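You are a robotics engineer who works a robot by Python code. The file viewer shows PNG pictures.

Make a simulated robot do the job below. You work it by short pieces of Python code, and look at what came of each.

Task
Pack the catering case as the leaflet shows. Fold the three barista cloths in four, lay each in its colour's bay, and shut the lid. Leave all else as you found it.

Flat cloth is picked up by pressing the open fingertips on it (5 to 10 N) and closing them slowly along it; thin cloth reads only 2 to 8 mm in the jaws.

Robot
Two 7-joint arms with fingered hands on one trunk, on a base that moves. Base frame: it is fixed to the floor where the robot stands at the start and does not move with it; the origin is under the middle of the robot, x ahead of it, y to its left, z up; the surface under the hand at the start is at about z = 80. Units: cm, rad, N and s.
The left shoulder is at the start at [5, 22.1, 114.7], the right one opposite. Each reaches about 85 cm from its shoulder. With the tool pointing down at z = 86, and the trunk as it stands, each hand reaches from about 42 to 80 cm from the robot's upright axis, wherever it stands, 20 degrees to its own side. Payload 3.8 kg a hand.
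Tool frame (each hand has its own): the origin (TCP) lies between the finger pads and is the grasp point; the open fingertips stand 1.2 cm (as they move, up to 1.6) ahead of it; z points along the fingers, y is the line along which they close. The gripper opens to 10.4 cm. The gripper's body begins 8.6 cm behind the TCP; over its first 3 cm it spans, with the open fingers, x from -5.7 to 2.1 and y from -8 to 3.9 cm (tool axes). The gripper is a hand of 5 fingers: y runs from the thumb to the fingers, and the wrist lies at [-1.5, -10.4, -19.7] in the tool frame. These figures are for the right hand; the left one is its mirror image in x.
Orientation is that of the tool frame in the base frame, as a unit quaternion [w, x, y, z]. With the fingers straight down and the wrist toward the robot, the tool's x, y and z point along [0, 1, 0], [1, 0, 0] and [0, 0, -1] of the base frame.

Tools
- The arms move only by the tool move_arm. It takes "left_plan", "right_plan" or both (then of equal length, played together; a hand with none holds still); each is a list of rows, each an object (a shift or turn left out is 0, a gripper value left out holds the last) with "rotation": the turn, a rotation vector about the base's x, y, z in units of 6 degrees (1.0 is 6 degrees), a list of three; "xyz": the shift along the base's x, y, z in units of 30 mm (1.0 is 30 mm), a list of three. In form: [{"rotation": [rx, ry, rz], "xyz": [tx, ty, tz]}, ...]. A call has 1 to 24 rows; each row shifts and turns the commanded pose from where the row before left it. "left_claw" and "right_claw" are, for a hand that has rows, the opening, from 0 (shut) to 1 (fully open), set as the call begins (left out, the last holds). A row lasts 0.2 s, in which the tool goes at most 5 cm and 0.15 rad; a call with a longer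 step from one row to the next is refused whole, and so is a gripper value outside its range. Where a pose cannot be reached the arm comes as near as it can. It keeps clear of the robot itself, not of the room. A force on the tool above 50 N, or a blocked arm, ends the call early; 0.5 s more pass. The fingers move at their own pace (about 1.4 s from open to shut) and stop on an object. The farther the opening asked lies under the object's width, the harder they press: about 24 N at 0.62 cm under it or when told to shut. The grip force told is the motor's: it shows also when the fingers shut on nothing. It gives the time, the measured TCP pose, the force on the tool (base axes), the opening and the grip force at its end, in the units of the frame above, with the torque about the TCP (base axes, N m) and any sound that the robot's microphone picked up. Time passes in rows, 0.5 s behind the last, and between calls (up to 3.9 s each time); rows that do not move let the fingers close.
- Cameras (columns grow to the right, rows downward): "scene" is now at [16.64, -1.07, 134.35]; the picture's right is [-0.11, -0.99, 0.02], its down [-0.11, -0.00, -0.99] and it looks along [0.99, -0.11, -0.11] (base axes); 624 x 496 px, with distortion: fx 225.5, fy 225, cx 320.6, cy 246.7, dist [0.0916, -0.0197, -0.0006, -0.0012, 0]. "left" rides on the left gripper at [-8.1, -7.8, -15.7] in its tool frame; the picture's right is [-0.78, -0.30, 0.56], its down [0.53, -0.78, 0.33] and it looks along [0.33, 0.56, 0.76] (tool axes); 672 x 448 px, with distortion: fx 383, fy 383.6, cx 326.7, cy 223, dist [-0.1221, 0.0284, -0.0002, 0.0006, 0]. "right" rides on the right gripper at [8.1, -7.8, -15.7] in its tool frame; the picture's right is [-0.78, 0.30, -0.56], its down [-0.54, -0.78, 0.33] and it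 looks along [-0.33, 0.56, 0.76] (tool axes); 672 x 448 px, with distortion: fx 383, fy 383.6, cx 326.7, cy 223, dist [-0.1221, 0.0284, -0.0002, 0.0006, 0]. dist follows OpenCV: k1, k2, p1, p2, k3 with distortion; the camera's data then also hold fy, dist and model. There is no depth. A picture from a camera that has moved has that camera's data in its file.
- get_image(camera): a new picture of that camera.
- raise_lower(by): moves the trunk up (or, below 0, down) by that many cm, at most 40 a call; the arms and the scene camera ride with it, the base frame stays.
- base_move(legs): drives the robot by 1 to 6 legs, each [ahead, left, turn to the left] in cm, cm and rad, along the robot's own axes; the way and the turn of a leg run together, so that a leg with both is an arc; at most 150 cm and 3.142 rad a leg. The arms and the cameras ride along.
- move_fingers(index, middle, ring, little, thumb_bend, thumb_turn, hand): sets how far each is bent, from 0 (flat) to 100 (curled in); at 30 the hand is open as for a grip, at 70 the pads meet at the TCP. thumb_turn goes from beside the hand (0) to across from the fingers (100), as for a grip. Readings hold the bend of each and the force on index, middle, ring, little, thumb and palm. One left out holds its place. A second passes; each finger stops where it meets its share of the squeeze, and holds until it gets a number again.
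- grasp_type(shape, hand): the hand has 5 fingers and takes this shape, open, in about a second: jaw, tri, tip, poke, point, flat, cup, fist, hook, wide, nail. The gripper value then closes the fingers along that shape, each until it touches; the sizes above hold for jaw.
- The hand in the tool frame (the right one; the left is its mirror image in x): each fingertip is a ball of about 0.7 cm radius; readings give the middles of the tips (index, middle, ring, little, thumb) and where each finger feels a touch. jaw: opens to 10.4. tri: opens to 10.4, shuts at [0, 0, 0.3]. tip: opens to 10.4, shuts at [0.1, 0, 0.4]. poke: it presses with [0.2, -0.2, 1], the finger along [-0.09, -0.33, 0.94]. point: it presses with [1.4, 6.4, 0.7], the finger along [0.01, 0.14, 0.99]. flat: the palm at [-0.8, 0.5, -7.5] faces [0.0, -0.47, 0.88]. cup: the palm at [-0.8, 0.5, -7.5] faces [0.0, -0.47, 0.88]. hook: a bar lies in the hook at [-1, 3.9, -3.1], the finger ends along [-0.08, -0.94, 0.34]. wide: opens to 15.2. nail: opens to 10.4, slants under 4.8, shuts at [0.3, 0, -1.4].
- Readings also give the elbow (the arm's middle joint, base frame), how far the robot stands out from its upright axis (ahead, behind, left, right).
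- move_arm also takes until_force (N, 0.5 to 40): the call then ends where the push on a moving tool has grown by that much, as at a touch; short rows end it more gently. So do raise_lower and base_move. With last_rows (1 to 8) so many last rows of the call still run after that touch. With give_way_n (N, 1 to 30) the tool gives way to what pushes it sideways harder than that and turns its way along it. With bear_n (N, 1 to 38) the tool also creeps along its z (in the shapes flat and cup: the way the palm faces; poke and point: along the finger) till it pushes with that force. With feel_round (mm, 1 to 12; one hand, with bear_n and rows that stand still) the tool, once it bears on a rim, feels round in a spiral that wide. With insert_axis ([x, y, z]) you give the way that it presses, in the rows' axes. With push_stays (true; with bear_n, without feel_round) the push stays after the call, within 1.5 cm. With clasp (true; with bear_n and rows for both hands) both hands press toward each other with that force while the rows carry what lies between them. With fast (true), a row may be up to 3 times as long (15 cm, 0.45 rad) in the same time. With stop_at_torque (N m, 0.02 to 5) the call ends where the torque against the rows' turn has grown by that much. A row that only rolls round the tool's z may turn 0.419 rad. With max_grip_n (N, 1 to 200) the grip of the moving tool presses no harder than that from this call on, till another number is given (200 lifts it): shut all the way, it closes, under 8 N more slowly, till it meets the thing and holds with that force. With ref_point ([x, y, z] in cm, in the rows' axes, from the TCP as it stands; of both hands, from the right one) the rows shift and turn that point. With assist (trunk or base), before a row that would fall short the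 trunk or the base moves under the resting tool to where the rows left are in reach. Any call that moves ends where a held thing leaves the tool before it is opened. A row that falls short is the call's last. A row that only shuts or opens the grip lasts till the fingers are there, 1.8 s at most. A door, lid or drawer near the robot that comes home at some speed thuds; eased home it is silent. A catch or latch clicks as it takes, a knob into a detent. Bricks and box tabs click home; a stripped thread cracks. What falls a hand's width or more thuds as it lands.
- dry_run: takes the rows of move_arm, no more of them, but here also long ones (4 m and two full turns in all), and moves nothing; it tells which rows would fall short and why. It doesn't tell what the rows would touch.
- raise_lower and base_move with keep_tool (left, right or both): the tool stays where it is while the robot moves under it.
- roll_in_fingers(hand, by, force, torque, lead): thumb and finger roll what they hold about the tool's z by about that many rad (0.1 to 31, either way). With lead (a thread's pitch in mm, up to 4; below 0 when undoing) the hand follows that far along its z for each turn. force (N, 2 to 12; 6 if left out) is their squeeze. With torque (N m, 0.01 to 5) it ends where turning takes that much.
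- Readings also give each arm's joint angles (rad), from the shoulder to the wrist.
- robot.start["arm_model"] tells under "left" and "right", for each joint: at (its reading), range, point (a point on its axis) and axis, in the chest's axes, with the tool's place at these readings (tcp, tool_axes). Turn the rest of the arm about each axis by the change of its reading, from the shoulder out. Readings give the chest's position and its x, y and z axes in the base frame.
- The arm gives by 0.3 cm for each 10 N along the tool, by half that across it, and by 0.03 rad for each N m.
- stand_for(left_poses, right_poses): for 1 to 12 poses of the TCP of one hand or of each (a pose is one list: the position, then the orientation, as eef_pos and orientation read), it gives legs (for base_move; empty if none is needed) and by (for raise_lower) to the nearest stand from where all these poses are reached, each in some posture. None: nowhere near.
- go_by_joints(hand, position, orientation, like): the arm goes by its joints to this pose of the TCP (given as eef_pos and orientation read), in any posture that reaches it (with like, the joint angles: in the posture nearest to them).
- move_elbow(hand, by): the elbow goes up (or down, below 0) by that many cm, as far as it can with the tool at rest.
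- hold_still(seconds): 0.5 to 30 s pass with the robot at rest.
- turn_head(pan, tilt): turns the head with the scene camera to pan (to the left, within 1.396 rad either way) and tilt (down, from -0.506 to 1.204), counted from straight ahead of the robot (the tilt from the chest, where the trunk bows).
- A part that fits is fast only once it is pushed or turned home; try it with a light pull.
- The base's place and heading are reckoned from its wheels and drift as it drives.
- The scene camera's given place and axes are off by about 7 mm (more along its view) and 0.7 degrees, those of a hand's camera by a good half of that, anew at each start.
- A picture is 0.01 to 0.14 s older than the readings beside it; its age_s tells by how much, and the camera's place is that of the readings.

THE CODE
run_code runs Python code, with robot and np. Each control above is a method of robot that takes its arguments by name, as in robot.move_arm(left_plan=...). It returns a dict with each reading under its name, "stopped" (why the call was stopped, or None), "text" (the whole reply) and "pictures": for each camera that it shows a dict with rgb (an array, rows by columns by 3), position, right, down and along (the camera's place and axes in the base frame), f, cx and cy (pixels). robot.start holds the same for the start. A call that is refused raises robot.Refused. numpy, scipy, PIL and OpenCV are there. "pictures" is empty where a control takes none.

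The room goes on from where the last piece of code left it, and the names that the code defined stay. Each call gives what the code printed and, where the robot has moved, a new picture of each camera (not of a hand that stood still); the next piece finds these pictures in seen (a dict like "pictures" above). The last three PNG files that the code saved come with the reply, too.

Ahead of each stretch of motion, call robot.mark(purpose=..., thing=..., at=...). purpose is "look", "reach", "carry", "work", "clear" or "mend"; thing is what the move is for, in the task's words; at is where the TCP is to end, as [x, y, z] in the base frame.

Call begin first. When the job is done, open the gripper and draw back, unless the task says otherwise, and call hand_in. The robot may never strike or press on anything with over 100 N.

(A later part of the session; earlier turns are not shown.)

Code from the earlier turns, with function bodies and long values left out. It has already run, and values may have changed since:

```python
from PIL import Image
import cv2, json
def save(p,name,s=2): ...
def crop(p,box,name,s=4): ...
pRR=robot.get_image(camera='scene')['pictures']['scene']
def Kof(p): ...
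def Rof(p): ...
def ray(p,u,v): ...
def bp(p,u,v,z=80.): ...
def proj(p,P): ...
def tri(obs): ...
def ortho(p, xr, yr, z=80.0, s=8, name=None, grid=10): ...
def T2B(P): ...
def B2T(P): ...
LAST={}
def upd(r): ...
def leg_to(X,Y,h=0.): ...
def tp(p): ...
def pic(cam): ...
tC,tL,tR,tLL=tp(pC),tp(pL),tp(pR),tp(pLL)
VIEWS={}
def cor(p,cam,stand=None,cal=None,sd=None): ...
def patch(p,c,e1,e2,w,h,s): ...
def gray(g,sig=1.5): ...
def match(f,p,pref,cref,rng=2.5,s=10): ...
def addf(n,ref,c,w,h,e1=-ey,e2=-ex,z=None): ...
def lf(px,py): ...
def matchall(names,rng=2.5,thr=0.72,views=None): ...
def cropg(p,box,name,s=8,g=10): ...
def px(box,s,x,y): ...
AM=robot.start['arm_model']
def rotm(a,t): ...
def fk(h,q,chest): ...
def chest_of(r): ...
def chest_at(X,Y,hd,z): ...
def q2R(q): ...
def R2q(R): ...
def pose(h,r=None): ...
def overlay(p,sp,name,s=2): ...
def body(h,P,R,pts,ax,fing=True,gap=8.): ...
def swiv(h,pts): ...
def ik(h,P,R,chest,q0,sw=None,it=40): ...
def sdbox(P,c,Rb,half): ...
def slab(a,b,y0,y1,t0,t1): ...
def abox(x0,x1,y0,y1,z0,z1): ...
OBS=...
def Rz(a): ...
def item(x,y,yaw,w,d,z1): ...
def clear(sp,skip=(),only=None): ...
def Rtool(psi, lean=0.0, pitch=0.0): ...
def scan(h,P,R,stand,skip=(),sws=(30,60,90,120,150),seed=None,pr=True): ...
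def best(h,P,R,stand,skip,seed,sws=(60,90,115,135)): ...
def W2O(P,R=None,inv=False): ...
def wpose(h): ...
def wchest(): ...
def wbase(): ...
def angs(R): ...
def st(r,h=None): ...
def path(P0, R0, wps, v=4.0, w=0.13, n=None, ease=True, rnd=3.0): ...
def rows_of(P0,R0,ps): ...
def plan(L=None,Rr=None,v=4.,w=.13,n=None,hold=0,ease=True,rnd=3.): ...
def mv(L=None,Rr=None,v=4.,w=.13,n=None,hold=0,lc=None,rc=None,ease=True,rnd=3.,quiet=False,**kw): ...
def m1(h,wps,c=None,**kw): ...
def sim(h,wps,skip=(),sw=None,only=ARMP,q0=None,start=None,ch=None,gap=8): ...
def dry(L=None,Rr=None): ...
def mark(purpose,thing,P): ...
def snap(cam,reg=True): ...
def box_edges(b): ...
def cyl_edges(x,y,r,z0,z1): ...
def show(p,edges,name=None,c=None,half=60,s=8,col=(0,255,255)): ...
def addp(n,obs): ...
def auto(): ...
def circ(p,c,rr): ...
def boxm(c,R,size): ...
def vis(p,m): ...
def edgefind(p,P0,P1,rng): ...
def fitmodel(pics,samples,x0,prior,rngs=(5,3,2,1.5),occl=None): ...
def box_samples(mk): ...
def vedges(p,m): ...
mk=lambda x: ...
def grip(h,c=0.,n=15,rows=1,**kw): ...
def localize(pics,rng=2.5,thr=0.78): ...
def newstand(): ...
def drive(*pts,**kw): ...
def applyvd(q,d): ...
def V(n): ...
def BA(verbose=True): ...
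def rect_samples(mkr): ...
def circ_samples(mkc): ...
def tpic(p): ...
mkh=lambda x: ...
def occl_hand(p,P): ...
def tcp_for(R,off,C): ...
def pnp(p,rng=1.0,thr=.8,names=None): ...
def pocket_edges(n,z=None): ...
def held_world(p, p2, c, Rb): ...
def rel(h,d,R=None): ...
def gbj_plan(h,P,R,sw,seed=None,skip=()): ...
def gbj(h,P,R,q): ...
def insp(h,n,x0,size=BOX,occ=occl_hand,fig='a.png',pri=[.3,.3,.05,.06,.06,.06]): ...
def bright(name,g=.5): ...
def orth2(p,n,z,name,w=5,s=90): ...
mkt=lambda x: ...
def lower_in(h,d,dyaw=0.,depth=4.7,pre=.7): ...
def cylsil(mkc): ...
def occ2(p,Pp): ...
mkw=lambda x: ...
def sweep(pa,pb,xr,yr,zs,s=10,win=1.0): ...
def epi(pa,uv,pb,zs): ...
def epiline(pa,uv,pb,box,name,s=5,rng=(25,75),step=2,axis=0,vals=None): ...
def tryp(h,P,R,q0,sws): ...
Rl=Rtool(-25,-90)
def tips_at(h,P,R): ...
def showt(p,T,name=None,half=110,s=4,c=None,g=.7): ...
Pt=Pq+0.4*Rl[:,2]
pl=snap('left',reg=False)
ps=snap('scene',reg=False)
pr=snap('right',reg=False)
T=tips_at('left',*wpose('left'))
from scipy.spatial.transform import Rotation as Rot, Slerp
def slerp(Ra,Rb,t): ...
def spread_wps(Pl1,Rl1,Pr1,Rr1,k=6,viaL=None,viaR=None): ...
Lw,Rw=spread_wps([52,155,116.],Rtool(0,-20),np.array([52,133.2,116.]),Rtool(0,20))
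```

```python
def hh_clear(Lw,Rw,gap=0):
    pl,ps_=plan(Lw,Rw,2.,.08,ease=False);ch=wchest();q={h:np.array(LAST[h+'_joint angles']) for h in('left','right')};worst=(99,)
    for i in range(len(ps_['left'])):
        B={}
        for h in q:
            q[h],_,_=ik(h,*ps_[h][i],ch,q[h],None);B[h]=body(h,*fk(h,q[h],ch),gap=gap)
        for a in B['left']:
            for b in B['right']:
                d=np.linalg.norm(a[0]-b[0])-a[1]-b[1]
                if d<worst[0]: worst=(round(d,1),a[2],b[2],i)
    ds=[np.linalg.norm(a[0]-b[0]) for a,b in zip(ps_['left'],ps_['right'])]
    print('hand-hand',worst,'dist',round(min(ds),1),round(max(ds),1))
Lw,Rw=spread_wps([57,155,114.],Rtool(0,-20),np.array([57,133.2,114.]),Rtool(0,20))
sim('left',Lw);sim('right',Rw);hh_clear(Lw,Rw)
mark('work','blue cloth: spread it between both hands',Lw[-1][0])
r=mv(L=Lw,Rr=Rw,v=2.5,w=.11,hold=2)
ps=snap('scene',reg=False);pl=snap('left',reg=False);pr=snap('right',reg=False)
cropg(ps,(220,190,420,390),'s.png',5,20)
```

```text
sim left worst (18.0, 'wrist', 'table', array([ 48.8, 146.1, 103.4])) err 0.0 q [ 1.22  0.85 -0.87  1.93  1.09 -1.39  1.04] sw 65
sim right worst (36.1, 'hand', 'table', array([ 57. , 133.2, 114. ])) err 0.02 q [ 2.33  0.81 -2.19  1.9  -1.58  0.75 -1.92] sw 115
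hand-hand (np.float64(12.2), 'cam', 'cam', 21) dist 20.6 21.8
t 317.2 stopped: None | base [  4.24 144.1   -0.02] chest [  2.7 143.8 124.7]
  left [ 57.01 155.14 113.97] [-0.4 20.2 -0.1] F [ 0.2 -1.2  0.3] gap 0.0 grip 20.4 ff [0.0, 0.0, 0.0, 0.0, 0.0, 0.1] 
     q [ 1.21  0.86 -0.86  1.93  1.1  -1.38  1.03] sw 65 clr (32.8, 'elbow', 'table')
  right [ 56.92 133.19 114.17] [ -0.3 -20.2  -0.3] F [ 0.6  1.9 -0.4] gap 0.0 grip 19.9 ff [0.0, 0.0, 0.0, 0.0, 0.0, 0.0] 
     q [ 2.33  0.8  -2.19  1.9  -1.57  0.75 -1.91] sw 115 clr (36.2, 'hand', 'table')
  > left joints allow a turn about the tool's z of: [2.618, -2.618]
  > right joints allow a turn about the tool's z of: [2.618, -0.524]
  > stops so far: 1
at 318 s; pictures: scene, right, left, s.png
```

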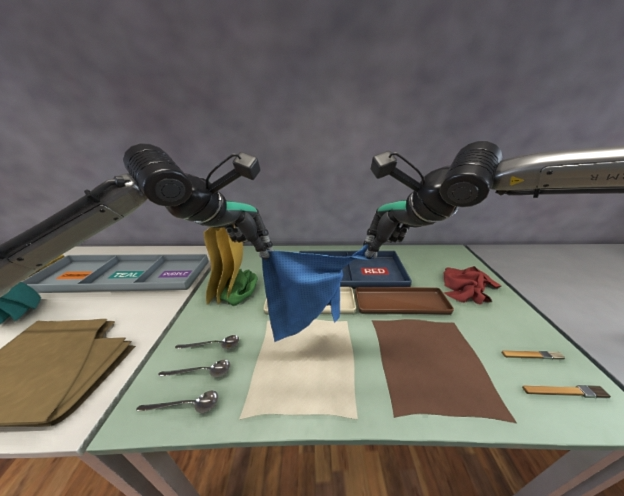

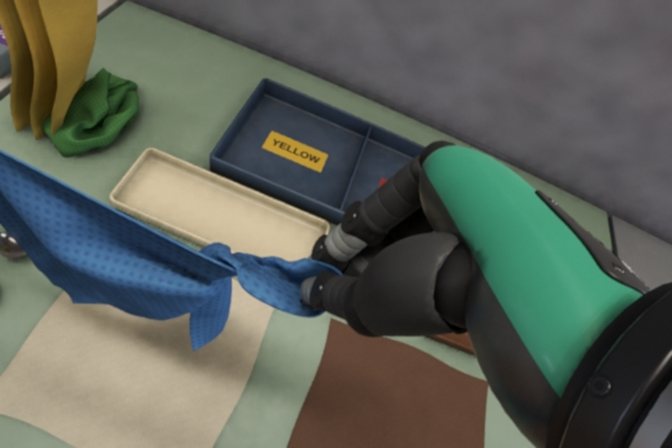

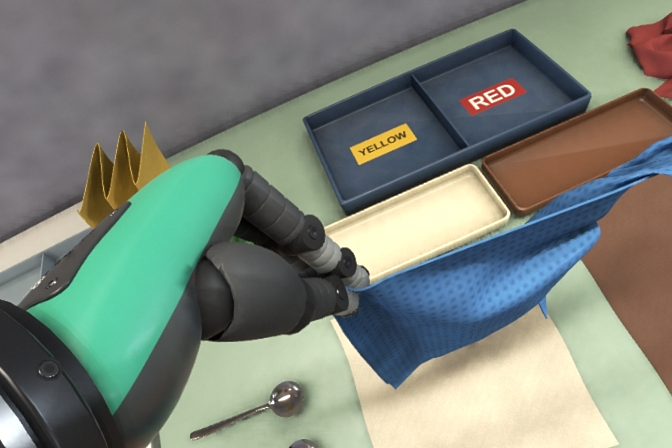

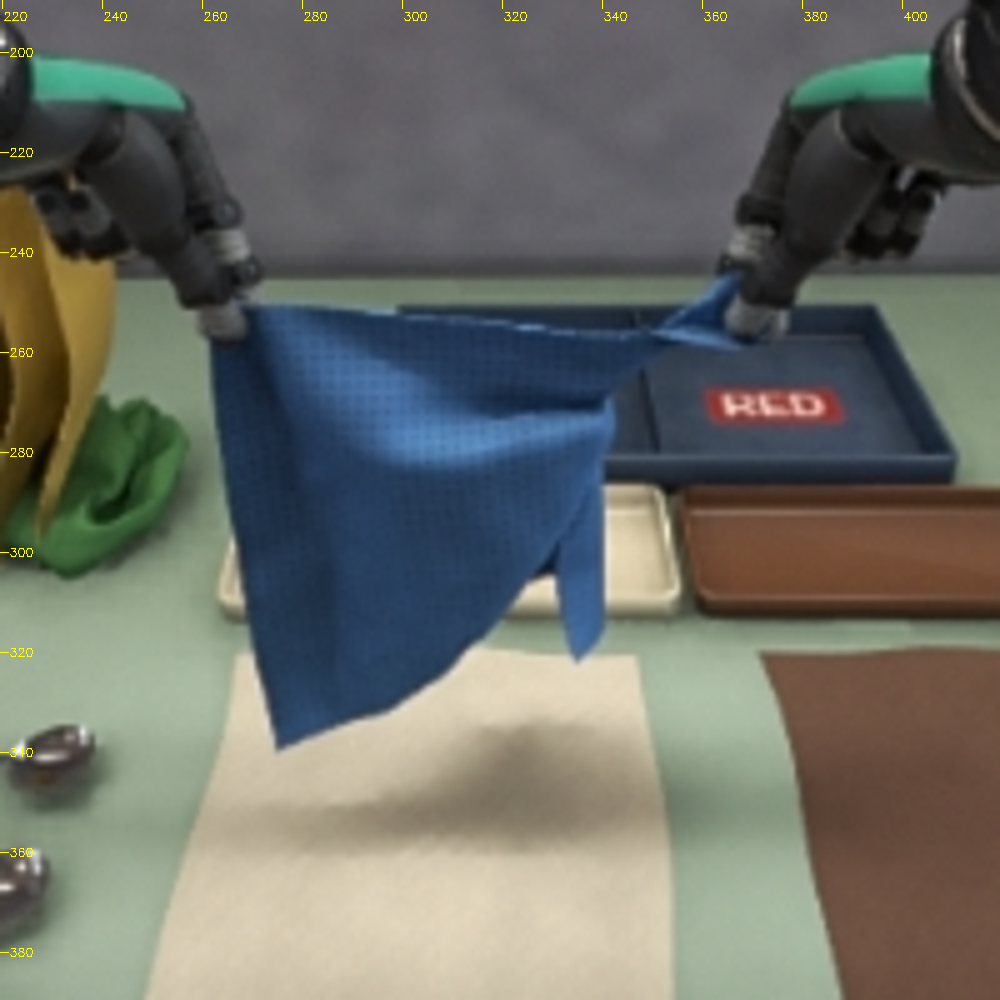

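```python
def zoom(p,box,name,s=6,g=.75):
    x0,y0,x1,y1=box;im=cv2.resize(p['rgb'][y0:y1,x0:x1],None,fx=s,fy=s,interpolation=cv2.INTER_CUBIC).astype(float)
    im=(255*(np.clip(im/np.percentile(im,99.5),0,1))**g).astype(np.uint8);im=np.ascontiguousarray(im)
    st_=20 if x1-x0>120 else 10
    for x in range((x0//st_+1)*st_,x1,st_): cv2.line(im,(int((x-x0+.5)*s),0),(int((x-x0+.5)*s),8),(255,255,0),1);cv2.putText(im,str(x),(int((x-x0+.5)*s)-12,22),0,.45,(255,255,0),1)
    for y in range((y0//st_+1)*st_,y1,st_): cv2.line(im,(0,int((y-y0+.5)*s)),(8,int((y-y0+.5)*s)),(255,255,0),1);cv2.putText(im,str(y),(10,int((y-y0+.5)*s)+4),0,.45,(255,255,0),1)
    Image.fromarray(im).save(name);return im
zoom(pr,(140,210,370,360),'r.png',6);zoom(pl,(490,120,672,330),'l.png',5);zoom(ps,(305,230,390,330),'s.png',11)
```

```text
at 318 s; pictures: r.png, l.png, s.png
```

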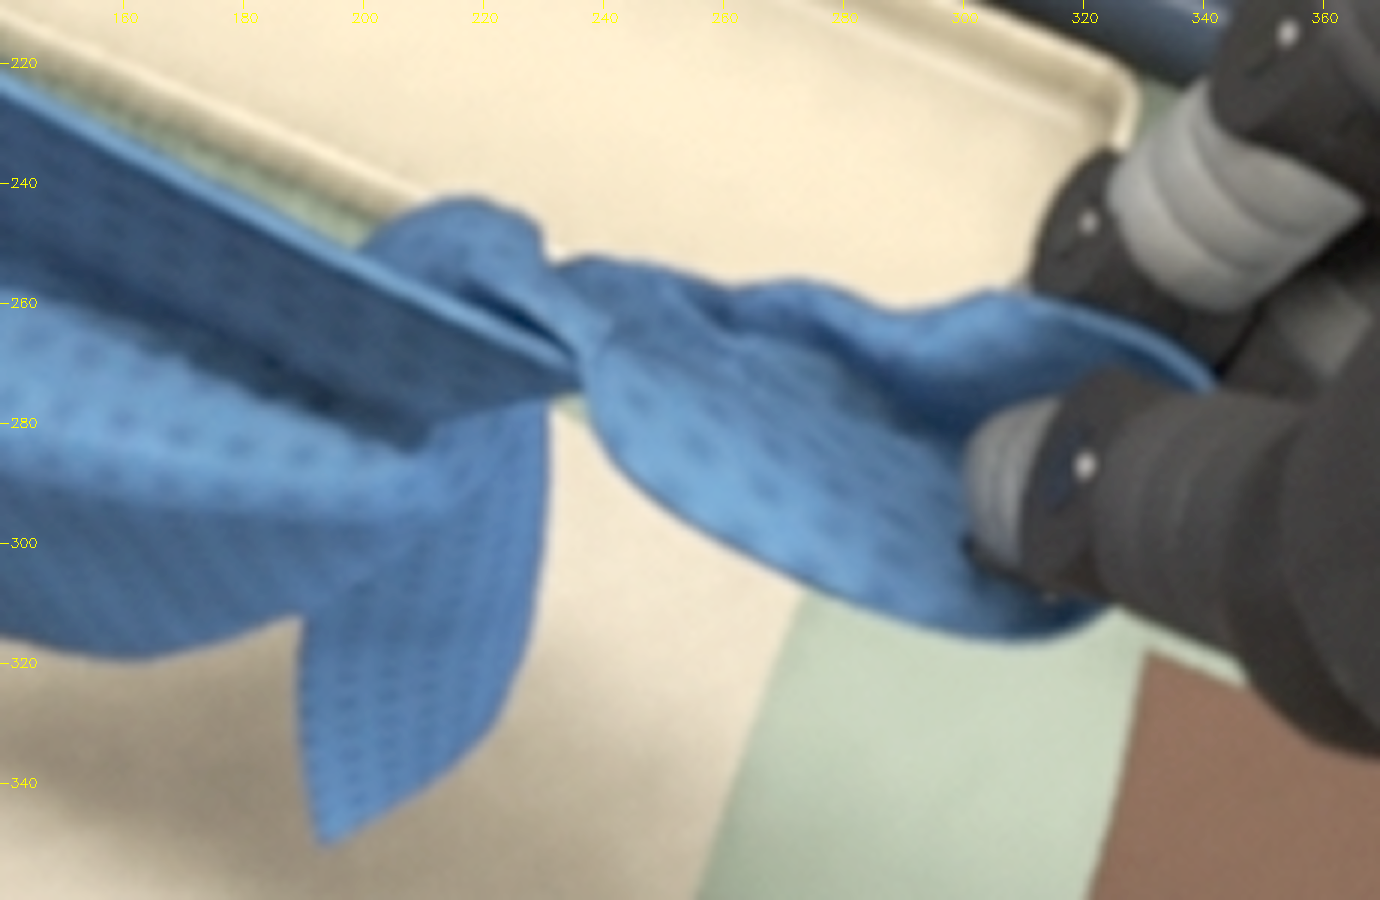

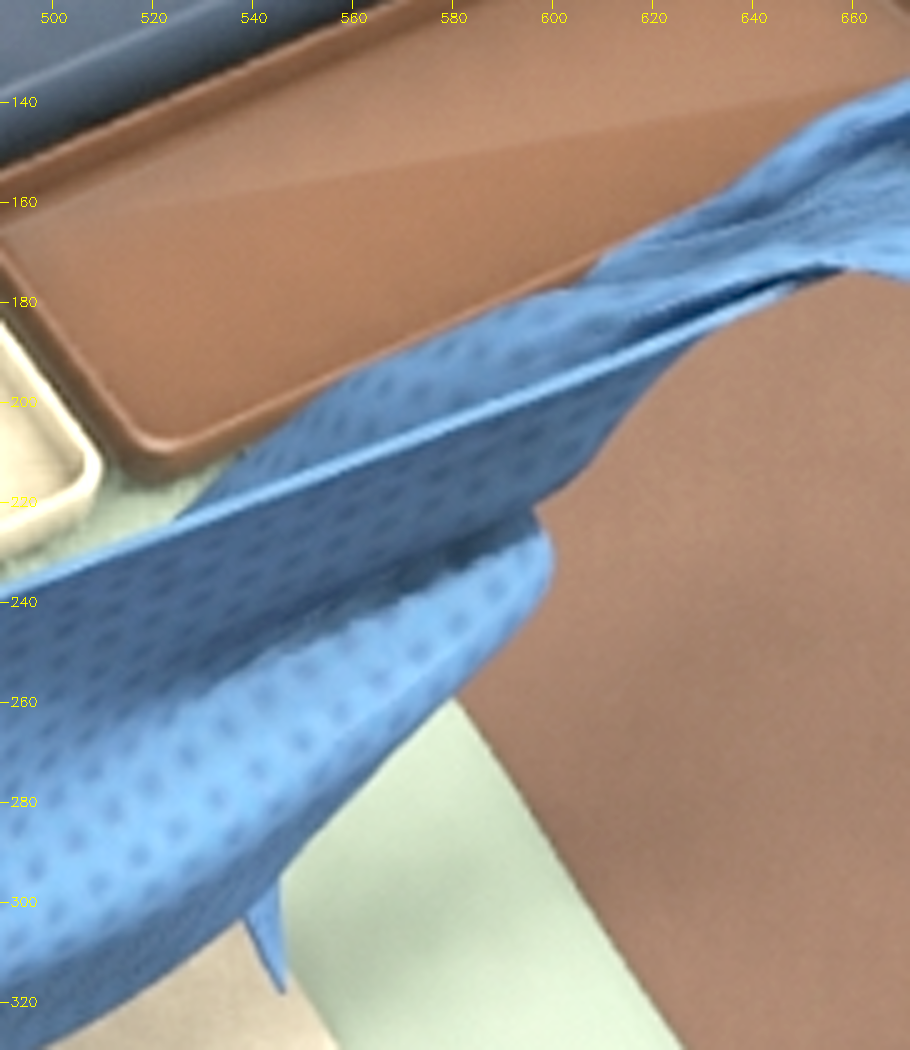

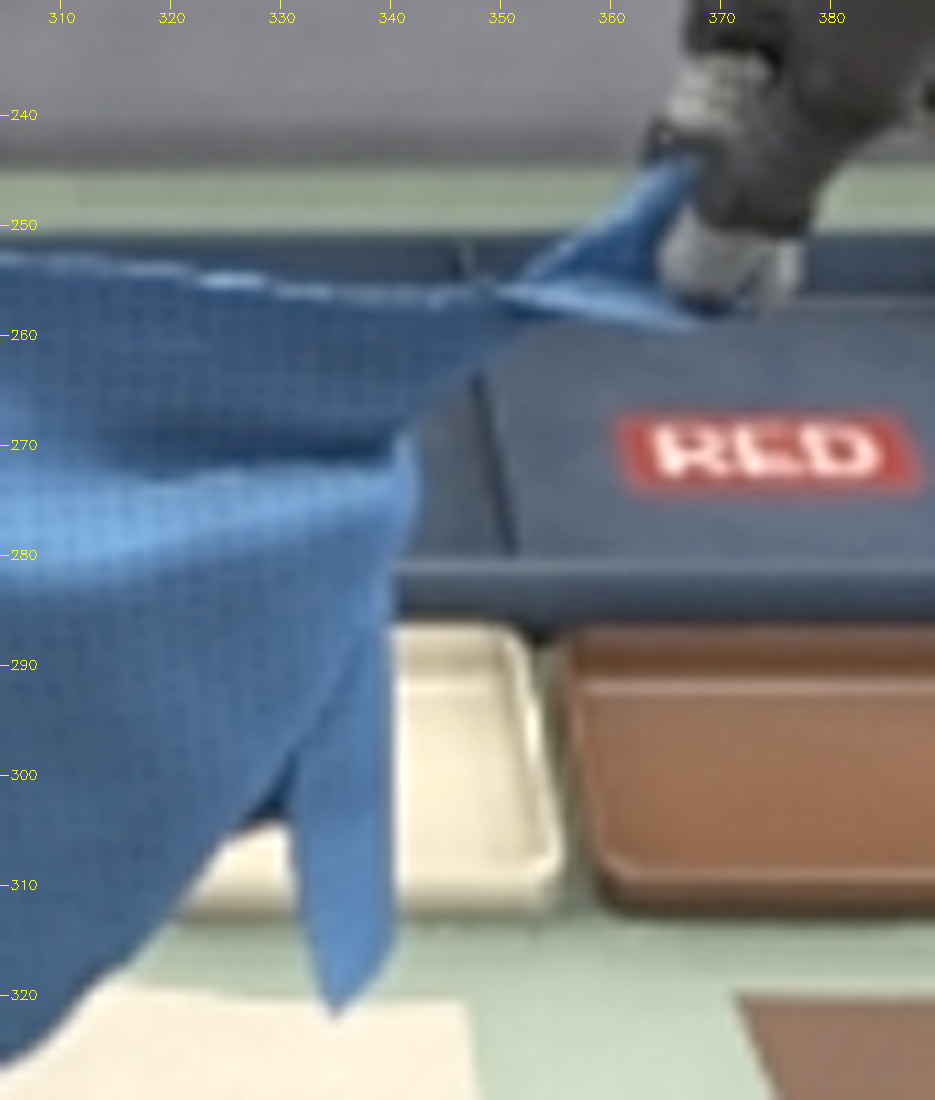

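```python
print([ (j['range']) for j in AM['left']['joints']] if 'joints' in AM['left'] else AM['left'])
for ln in (0,15,30):
  for pt in (0,15):
    Lw,Rw=spread_wps([58,152,121.5],Rtool(0,ln,pt),np.array([58,143.5,102.]),Rtool(0,80))
    print(ln,pt);sim('left',Lw)
sim('right',Rw);hh_clear(Lw,Rw)
```

```text
{'at': [1.55858, 0.59795, -0.5798, 1.66853, 0.91438, -2.00224, 0.59027], 'range': [[-1.15192, 2.96706], [-0.40143, 2.56563], [-2.56563, 2.56563], [0.03491, 2.51327], [-2.86234, 2.86234], [-2.00713, 2.00713], [-3.00197, 3.00197]], 'point': [[3.96, 15.21, 0.02], [3.96, 22.11, 0.02], [11.2, 27.04, -0.06], [29.04, 37.21, 2.2], [34.04, 33.43, 11.12], [39.31, 22.15, 29.62], [43.21, 22.15, 25.74]], 'axis': [[0.0, -1.0, 0.0], [0.012, 0.0, 0.9999], [-0.8264, -0.563, 0.0099], [0.4644, -0.6914, -0.5535], [-0.2363, 0.5056, -0.8298], [-0.3928, -0.8308, -0.3943], [-0.7085, 0.0, 0.7058]], 'slides': [False, False, False, False, False, False, False], 'tcp': [52.44, 20.66, 11.57], 'tool_axes': [[0.0, 1.0, 0.0], [0.99, 0.0, 0.1411], [0.1411, 0.0, -0.99]]}
0 0
sim left worst (33.6, 'elbow', 'table', array([ 57.2, 155.2, 115.8])) err 0.0 q [ 1.57  0.54 -1.02  1.7   0.99 -1.77  0.94] sw 68
0 15
sim left worst (33.4, 'elbow', 'table', array([ 57.2, 155.2, 115.6])) err 0.0 q [ 1.5   0.64 -1.03  1.94  0.77 -1.66  1.04] sw 71
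15 0
sim left worst (33.5, 'elbow', 'table', array([ 57.1, 155.2, 115.2])) err 0.0 q [ 1.66  0.43 -1.15  1.62  0.9  -1.9   0.85] sw 75
15 15
sim left worst (33.3, 'elbow', 'table', array([ 57.1, 155.2, 115.1])) err 0.0 q [ 1.59  0.54 -1.16  1.87  0.7  -1.79  0.92] sw 76
30 0
sim left worst (33.4, 'elbow', 'table', array([ 57.1, 155.2, 114.9])) err 0.0 q [ 1.74  0.33 -1.28  1.55  0.81 -1.99  0.75] sw 82
30 15
sim left worst (33.3, 'elbow', 'table', array([ 57.1, 155.2, 114.8])) err 0.0 q [ 1.68  0.45 -1.29  1.81  0.63 -1.89  0.8 ] sw 82
sim right worst (18.1, 'hand', 'table', array([ 58. , 143.5, 102. ])) err 0.02 q [ 1.19  0.83 -1.61  1.67 -2.09 -0.19 -1.51] sw 90
hand-hand (np.float64(12.4), 'cam', 'cam', 3) dist 20.5 21.6
at 318 s; pictures: none, as the robot has not moved
```

```python
Lw,Rw=spread_wps([58,152,121.5],Rtool(0,20,0),np.array([58,143.5,102.3]),Rtool(0,80))
mark('mend','blue cloth: let the twisted corner unwind',Rw[-1][0])
r=mv(L=Lw,Rr=Rw,v=2.5,w=.12)
r=m1('right',[(np.array([58,142.5,102.]),Rtool(0,82)),(np.array([58,136.5,101.]),Rtool(0,90))],c=0.42,v=1.2,hold=2)
ps=snap('scene',reg=False);pl=snap('left',reg=False);pr=snap('right',reg=False)
zoom(ps,(230,190,380,370),'s.png',6);save(pl,'l.png');save(pr,'r.png')
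```

```text
t 320.7 stopped: None | base [  4.23 144.09  -0.02] chest [  2.7 143.8 124.7]
  left [ 58.01 151.94 121.55] [  0.3 -20.2  -0.2] F [-0.5 -0.4  0.6] gap 0.0 grip 20.0 ff [0.0, 0.1, 0.0, 0.0, 0.1, 0.1] 
     q [ 1.78  0.42 -1.3   1.59  0.97 -1.87  0.87] sw 84 clr (42.9, 'elbow', 'table')
  right [ 58.07 143.41 102.2 ] [  0.  -80.2  -0. ] F [-0.2  0.3  0.4] gap 0.0 grip 20.5 ff [0.0, 0.0, 0.1, 0.0, 0.1, 0.1] 
     q [ 1.22  0.83 -1.64  1.66 -2.04 -0.2  -1.53] sw 91 clr (18.3, 'hand', 'table')
  > left joints allow a turn about the tool's z of: [1.92, -1.571]
  > right joints allow a turn about the tool's z of: [0.349, -1.745]
  > stops so far: 1
t 323.0 stopped: None | base [  4.24 144.1   -0.02] chest [  2.7 143.8 124.7]
  right [ 58.   136.62 100.94] [ -0.1 -89.8   0.1] F [-0.   0.2  0.1] gap 4.29 grip 0.1 ff [0.0, 0.1, 0.0, 0.1, 0.0, 0.0] 
     q [ 1.26  0.9  -1.81  1.56 -2.18 -0.55 -1.26] sw 101 clr (15.5, 'wrist', 'table')
  > right joints allow a turn about the tool's z of: [0.873, -1.396]
  > stops so far: 1
at 325 s; pictures: scene, right, left, s.png, l.png, r.png
```

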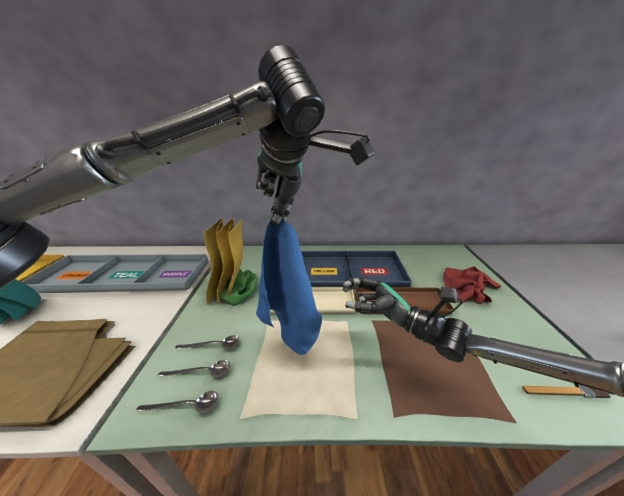

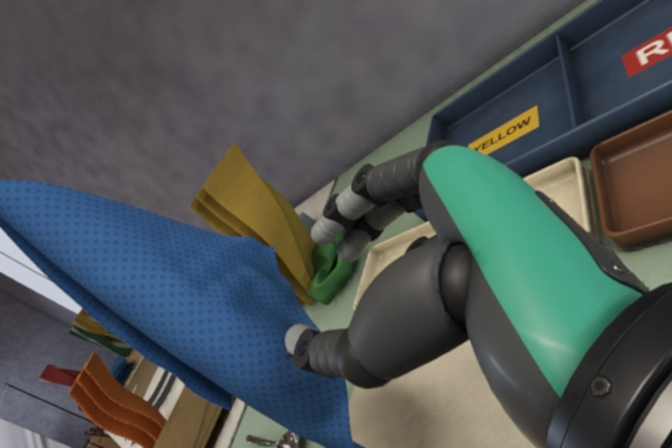

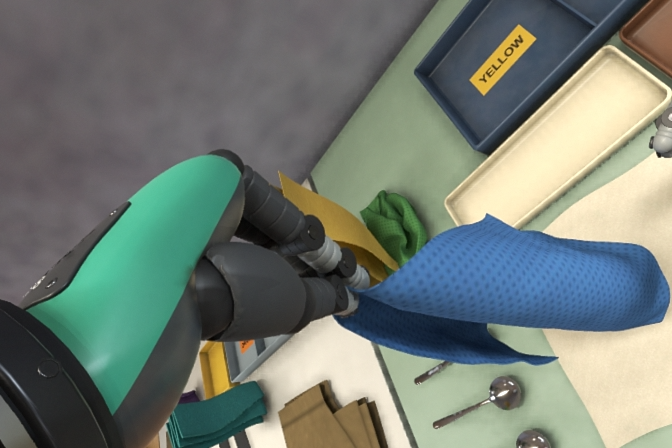

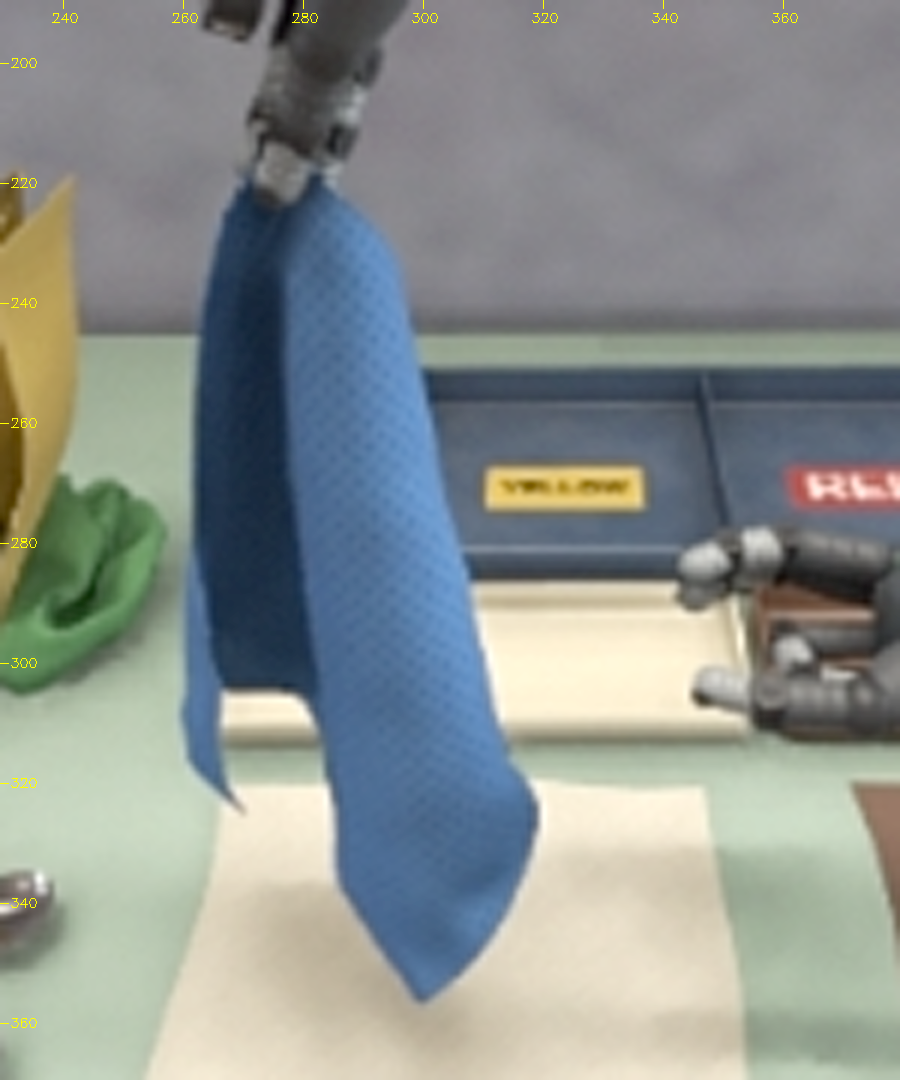

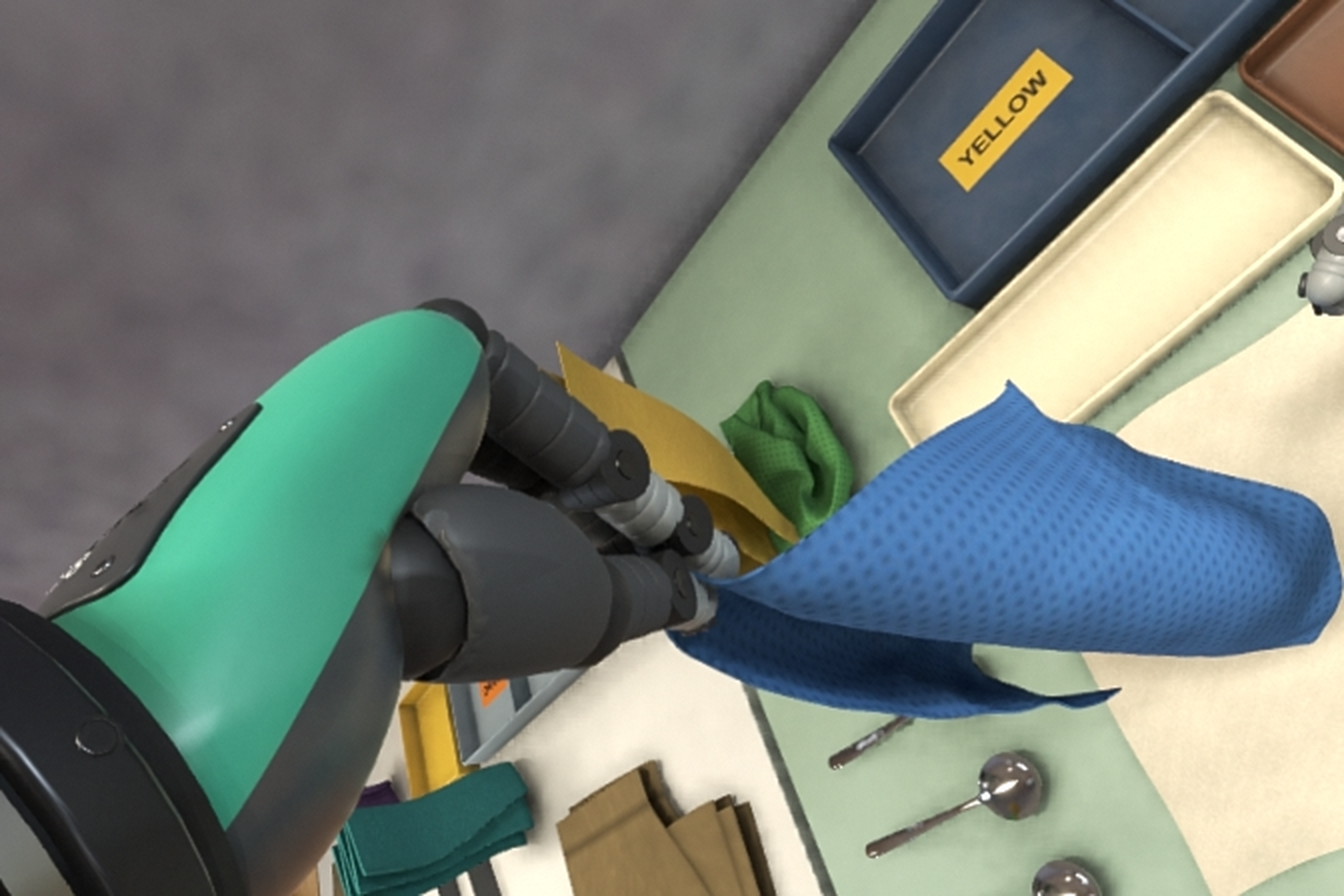

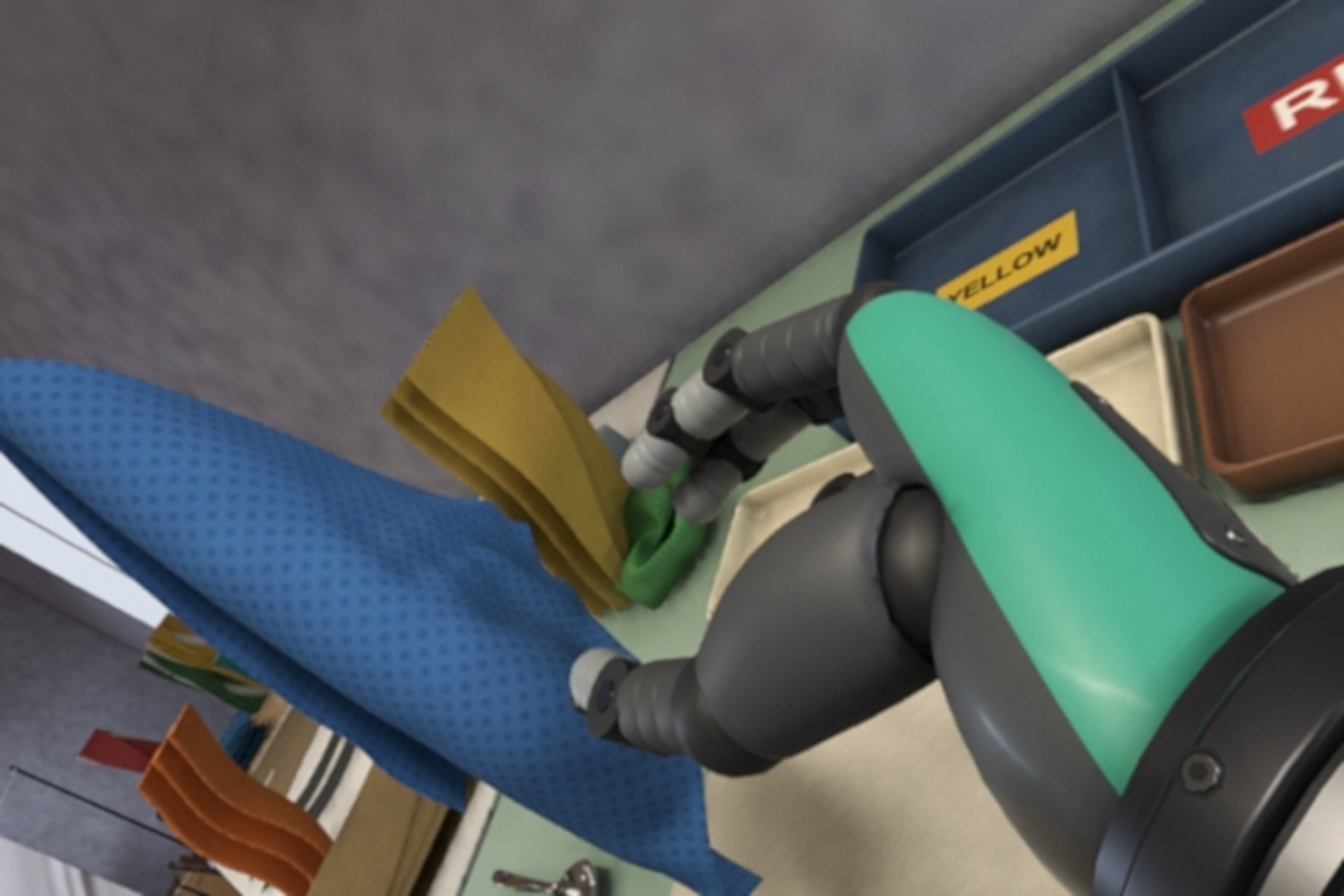

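```python
ps=snap('scene',reg=False);pl=snap('left',reg=False);pr=snap('right',reg=False)
zoom(ps,(230,190,380,370),'s.png',6);zoom(pl,(320,150,672,400),'l.png',4);zoom(pr,(0,150,400,448),'r.png',3)
```

```text
at 328 s; pictures: s.png, l.png, r.png
```

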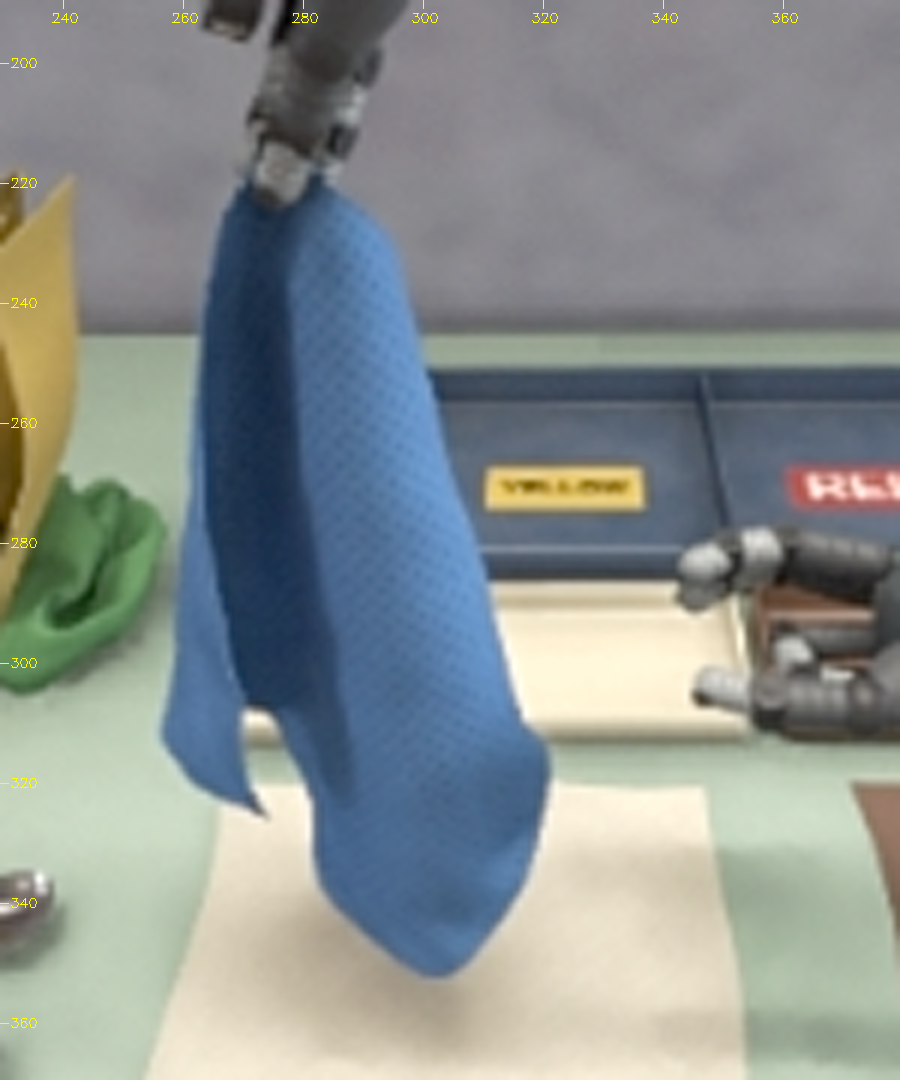

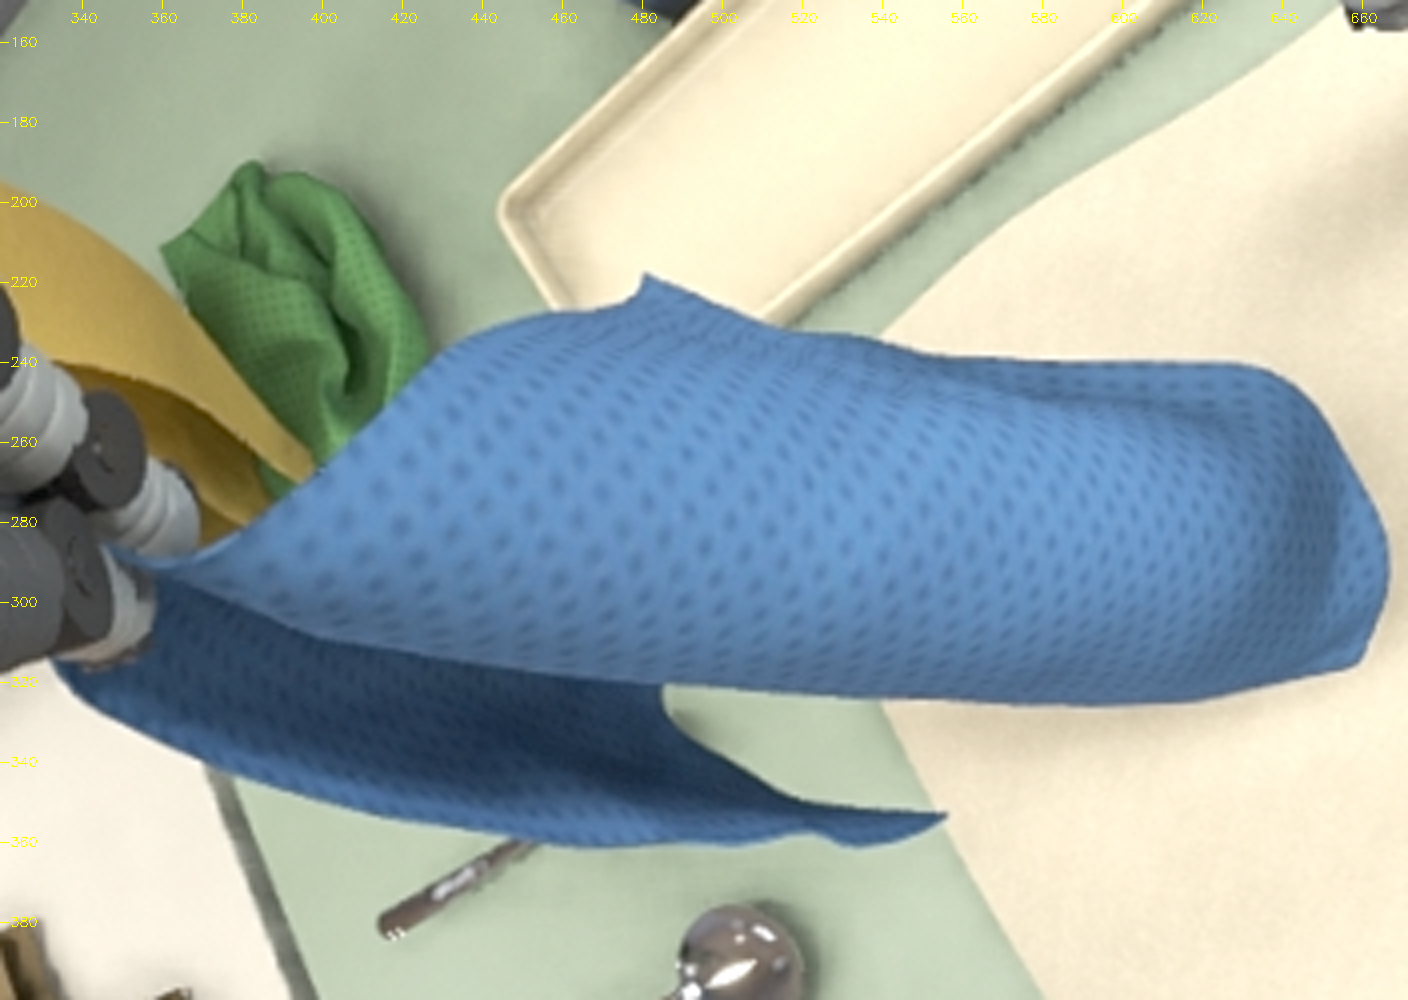

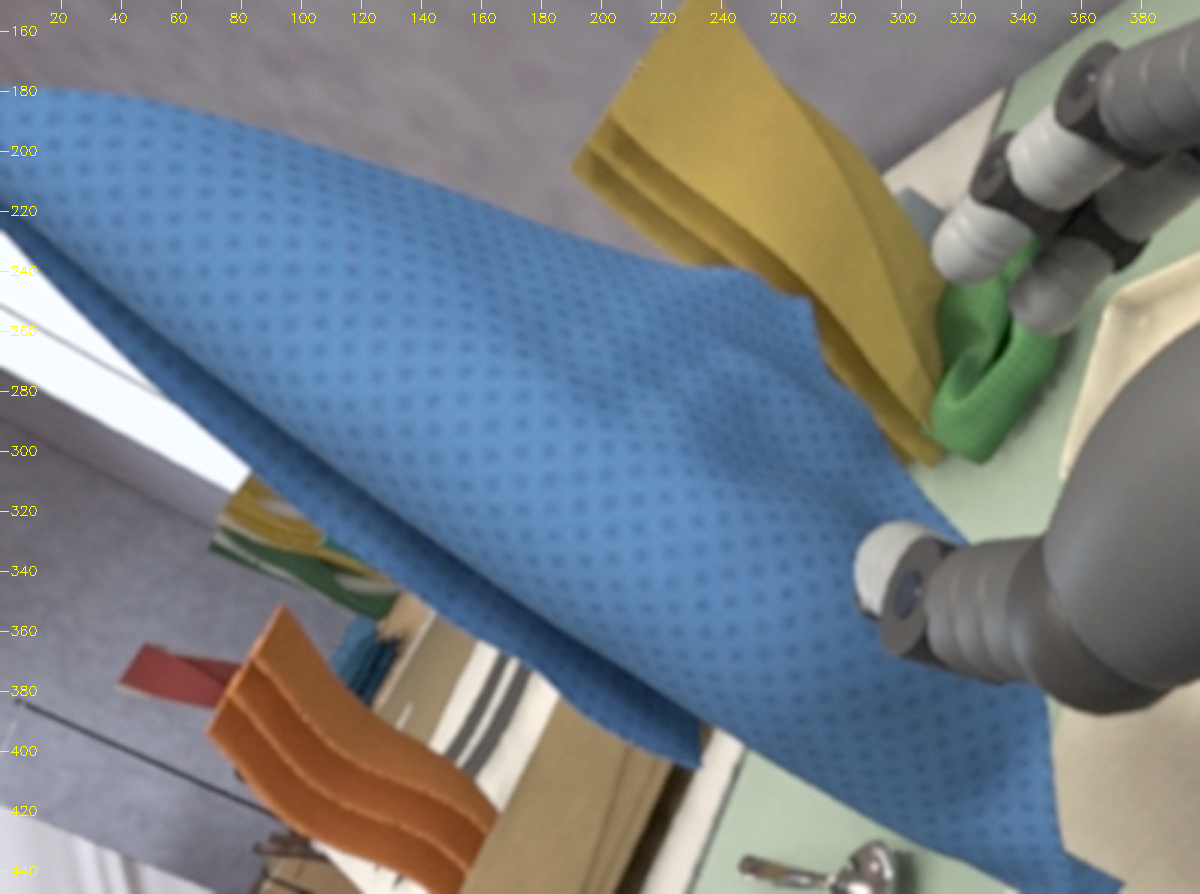

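```python
print(tri([(pl,481,218),(pr,269,249)]))
print(tri([(pl,556,353),(ps,274,325),(pr,233,405)]))
pl2=snap('left',reg=False)
d=np.abs(pl2['rgb'].astype(int)-pl['rgb']).sum(2);print((d>90).sum())
epiline(pl,[(481,218),(470,227),(440,232),(515,232),(550,238)],pr,(140,180,400,380),'r.png',4)
zoom(pl2,(320,150,672,400),'l.png',4)
```

```text
(array([ 66.3 , 152.01, 100.05]), [array([0.3, 0.8]), array([ 0.2, -0.9])])
(array([ 53.  , 154.11,  96.43]), [array([0.2, 0.5]), array([-0. , -0.4]), array([0.5, 0.6])])
0
at 328 s; pictures: r.png, l.png
```

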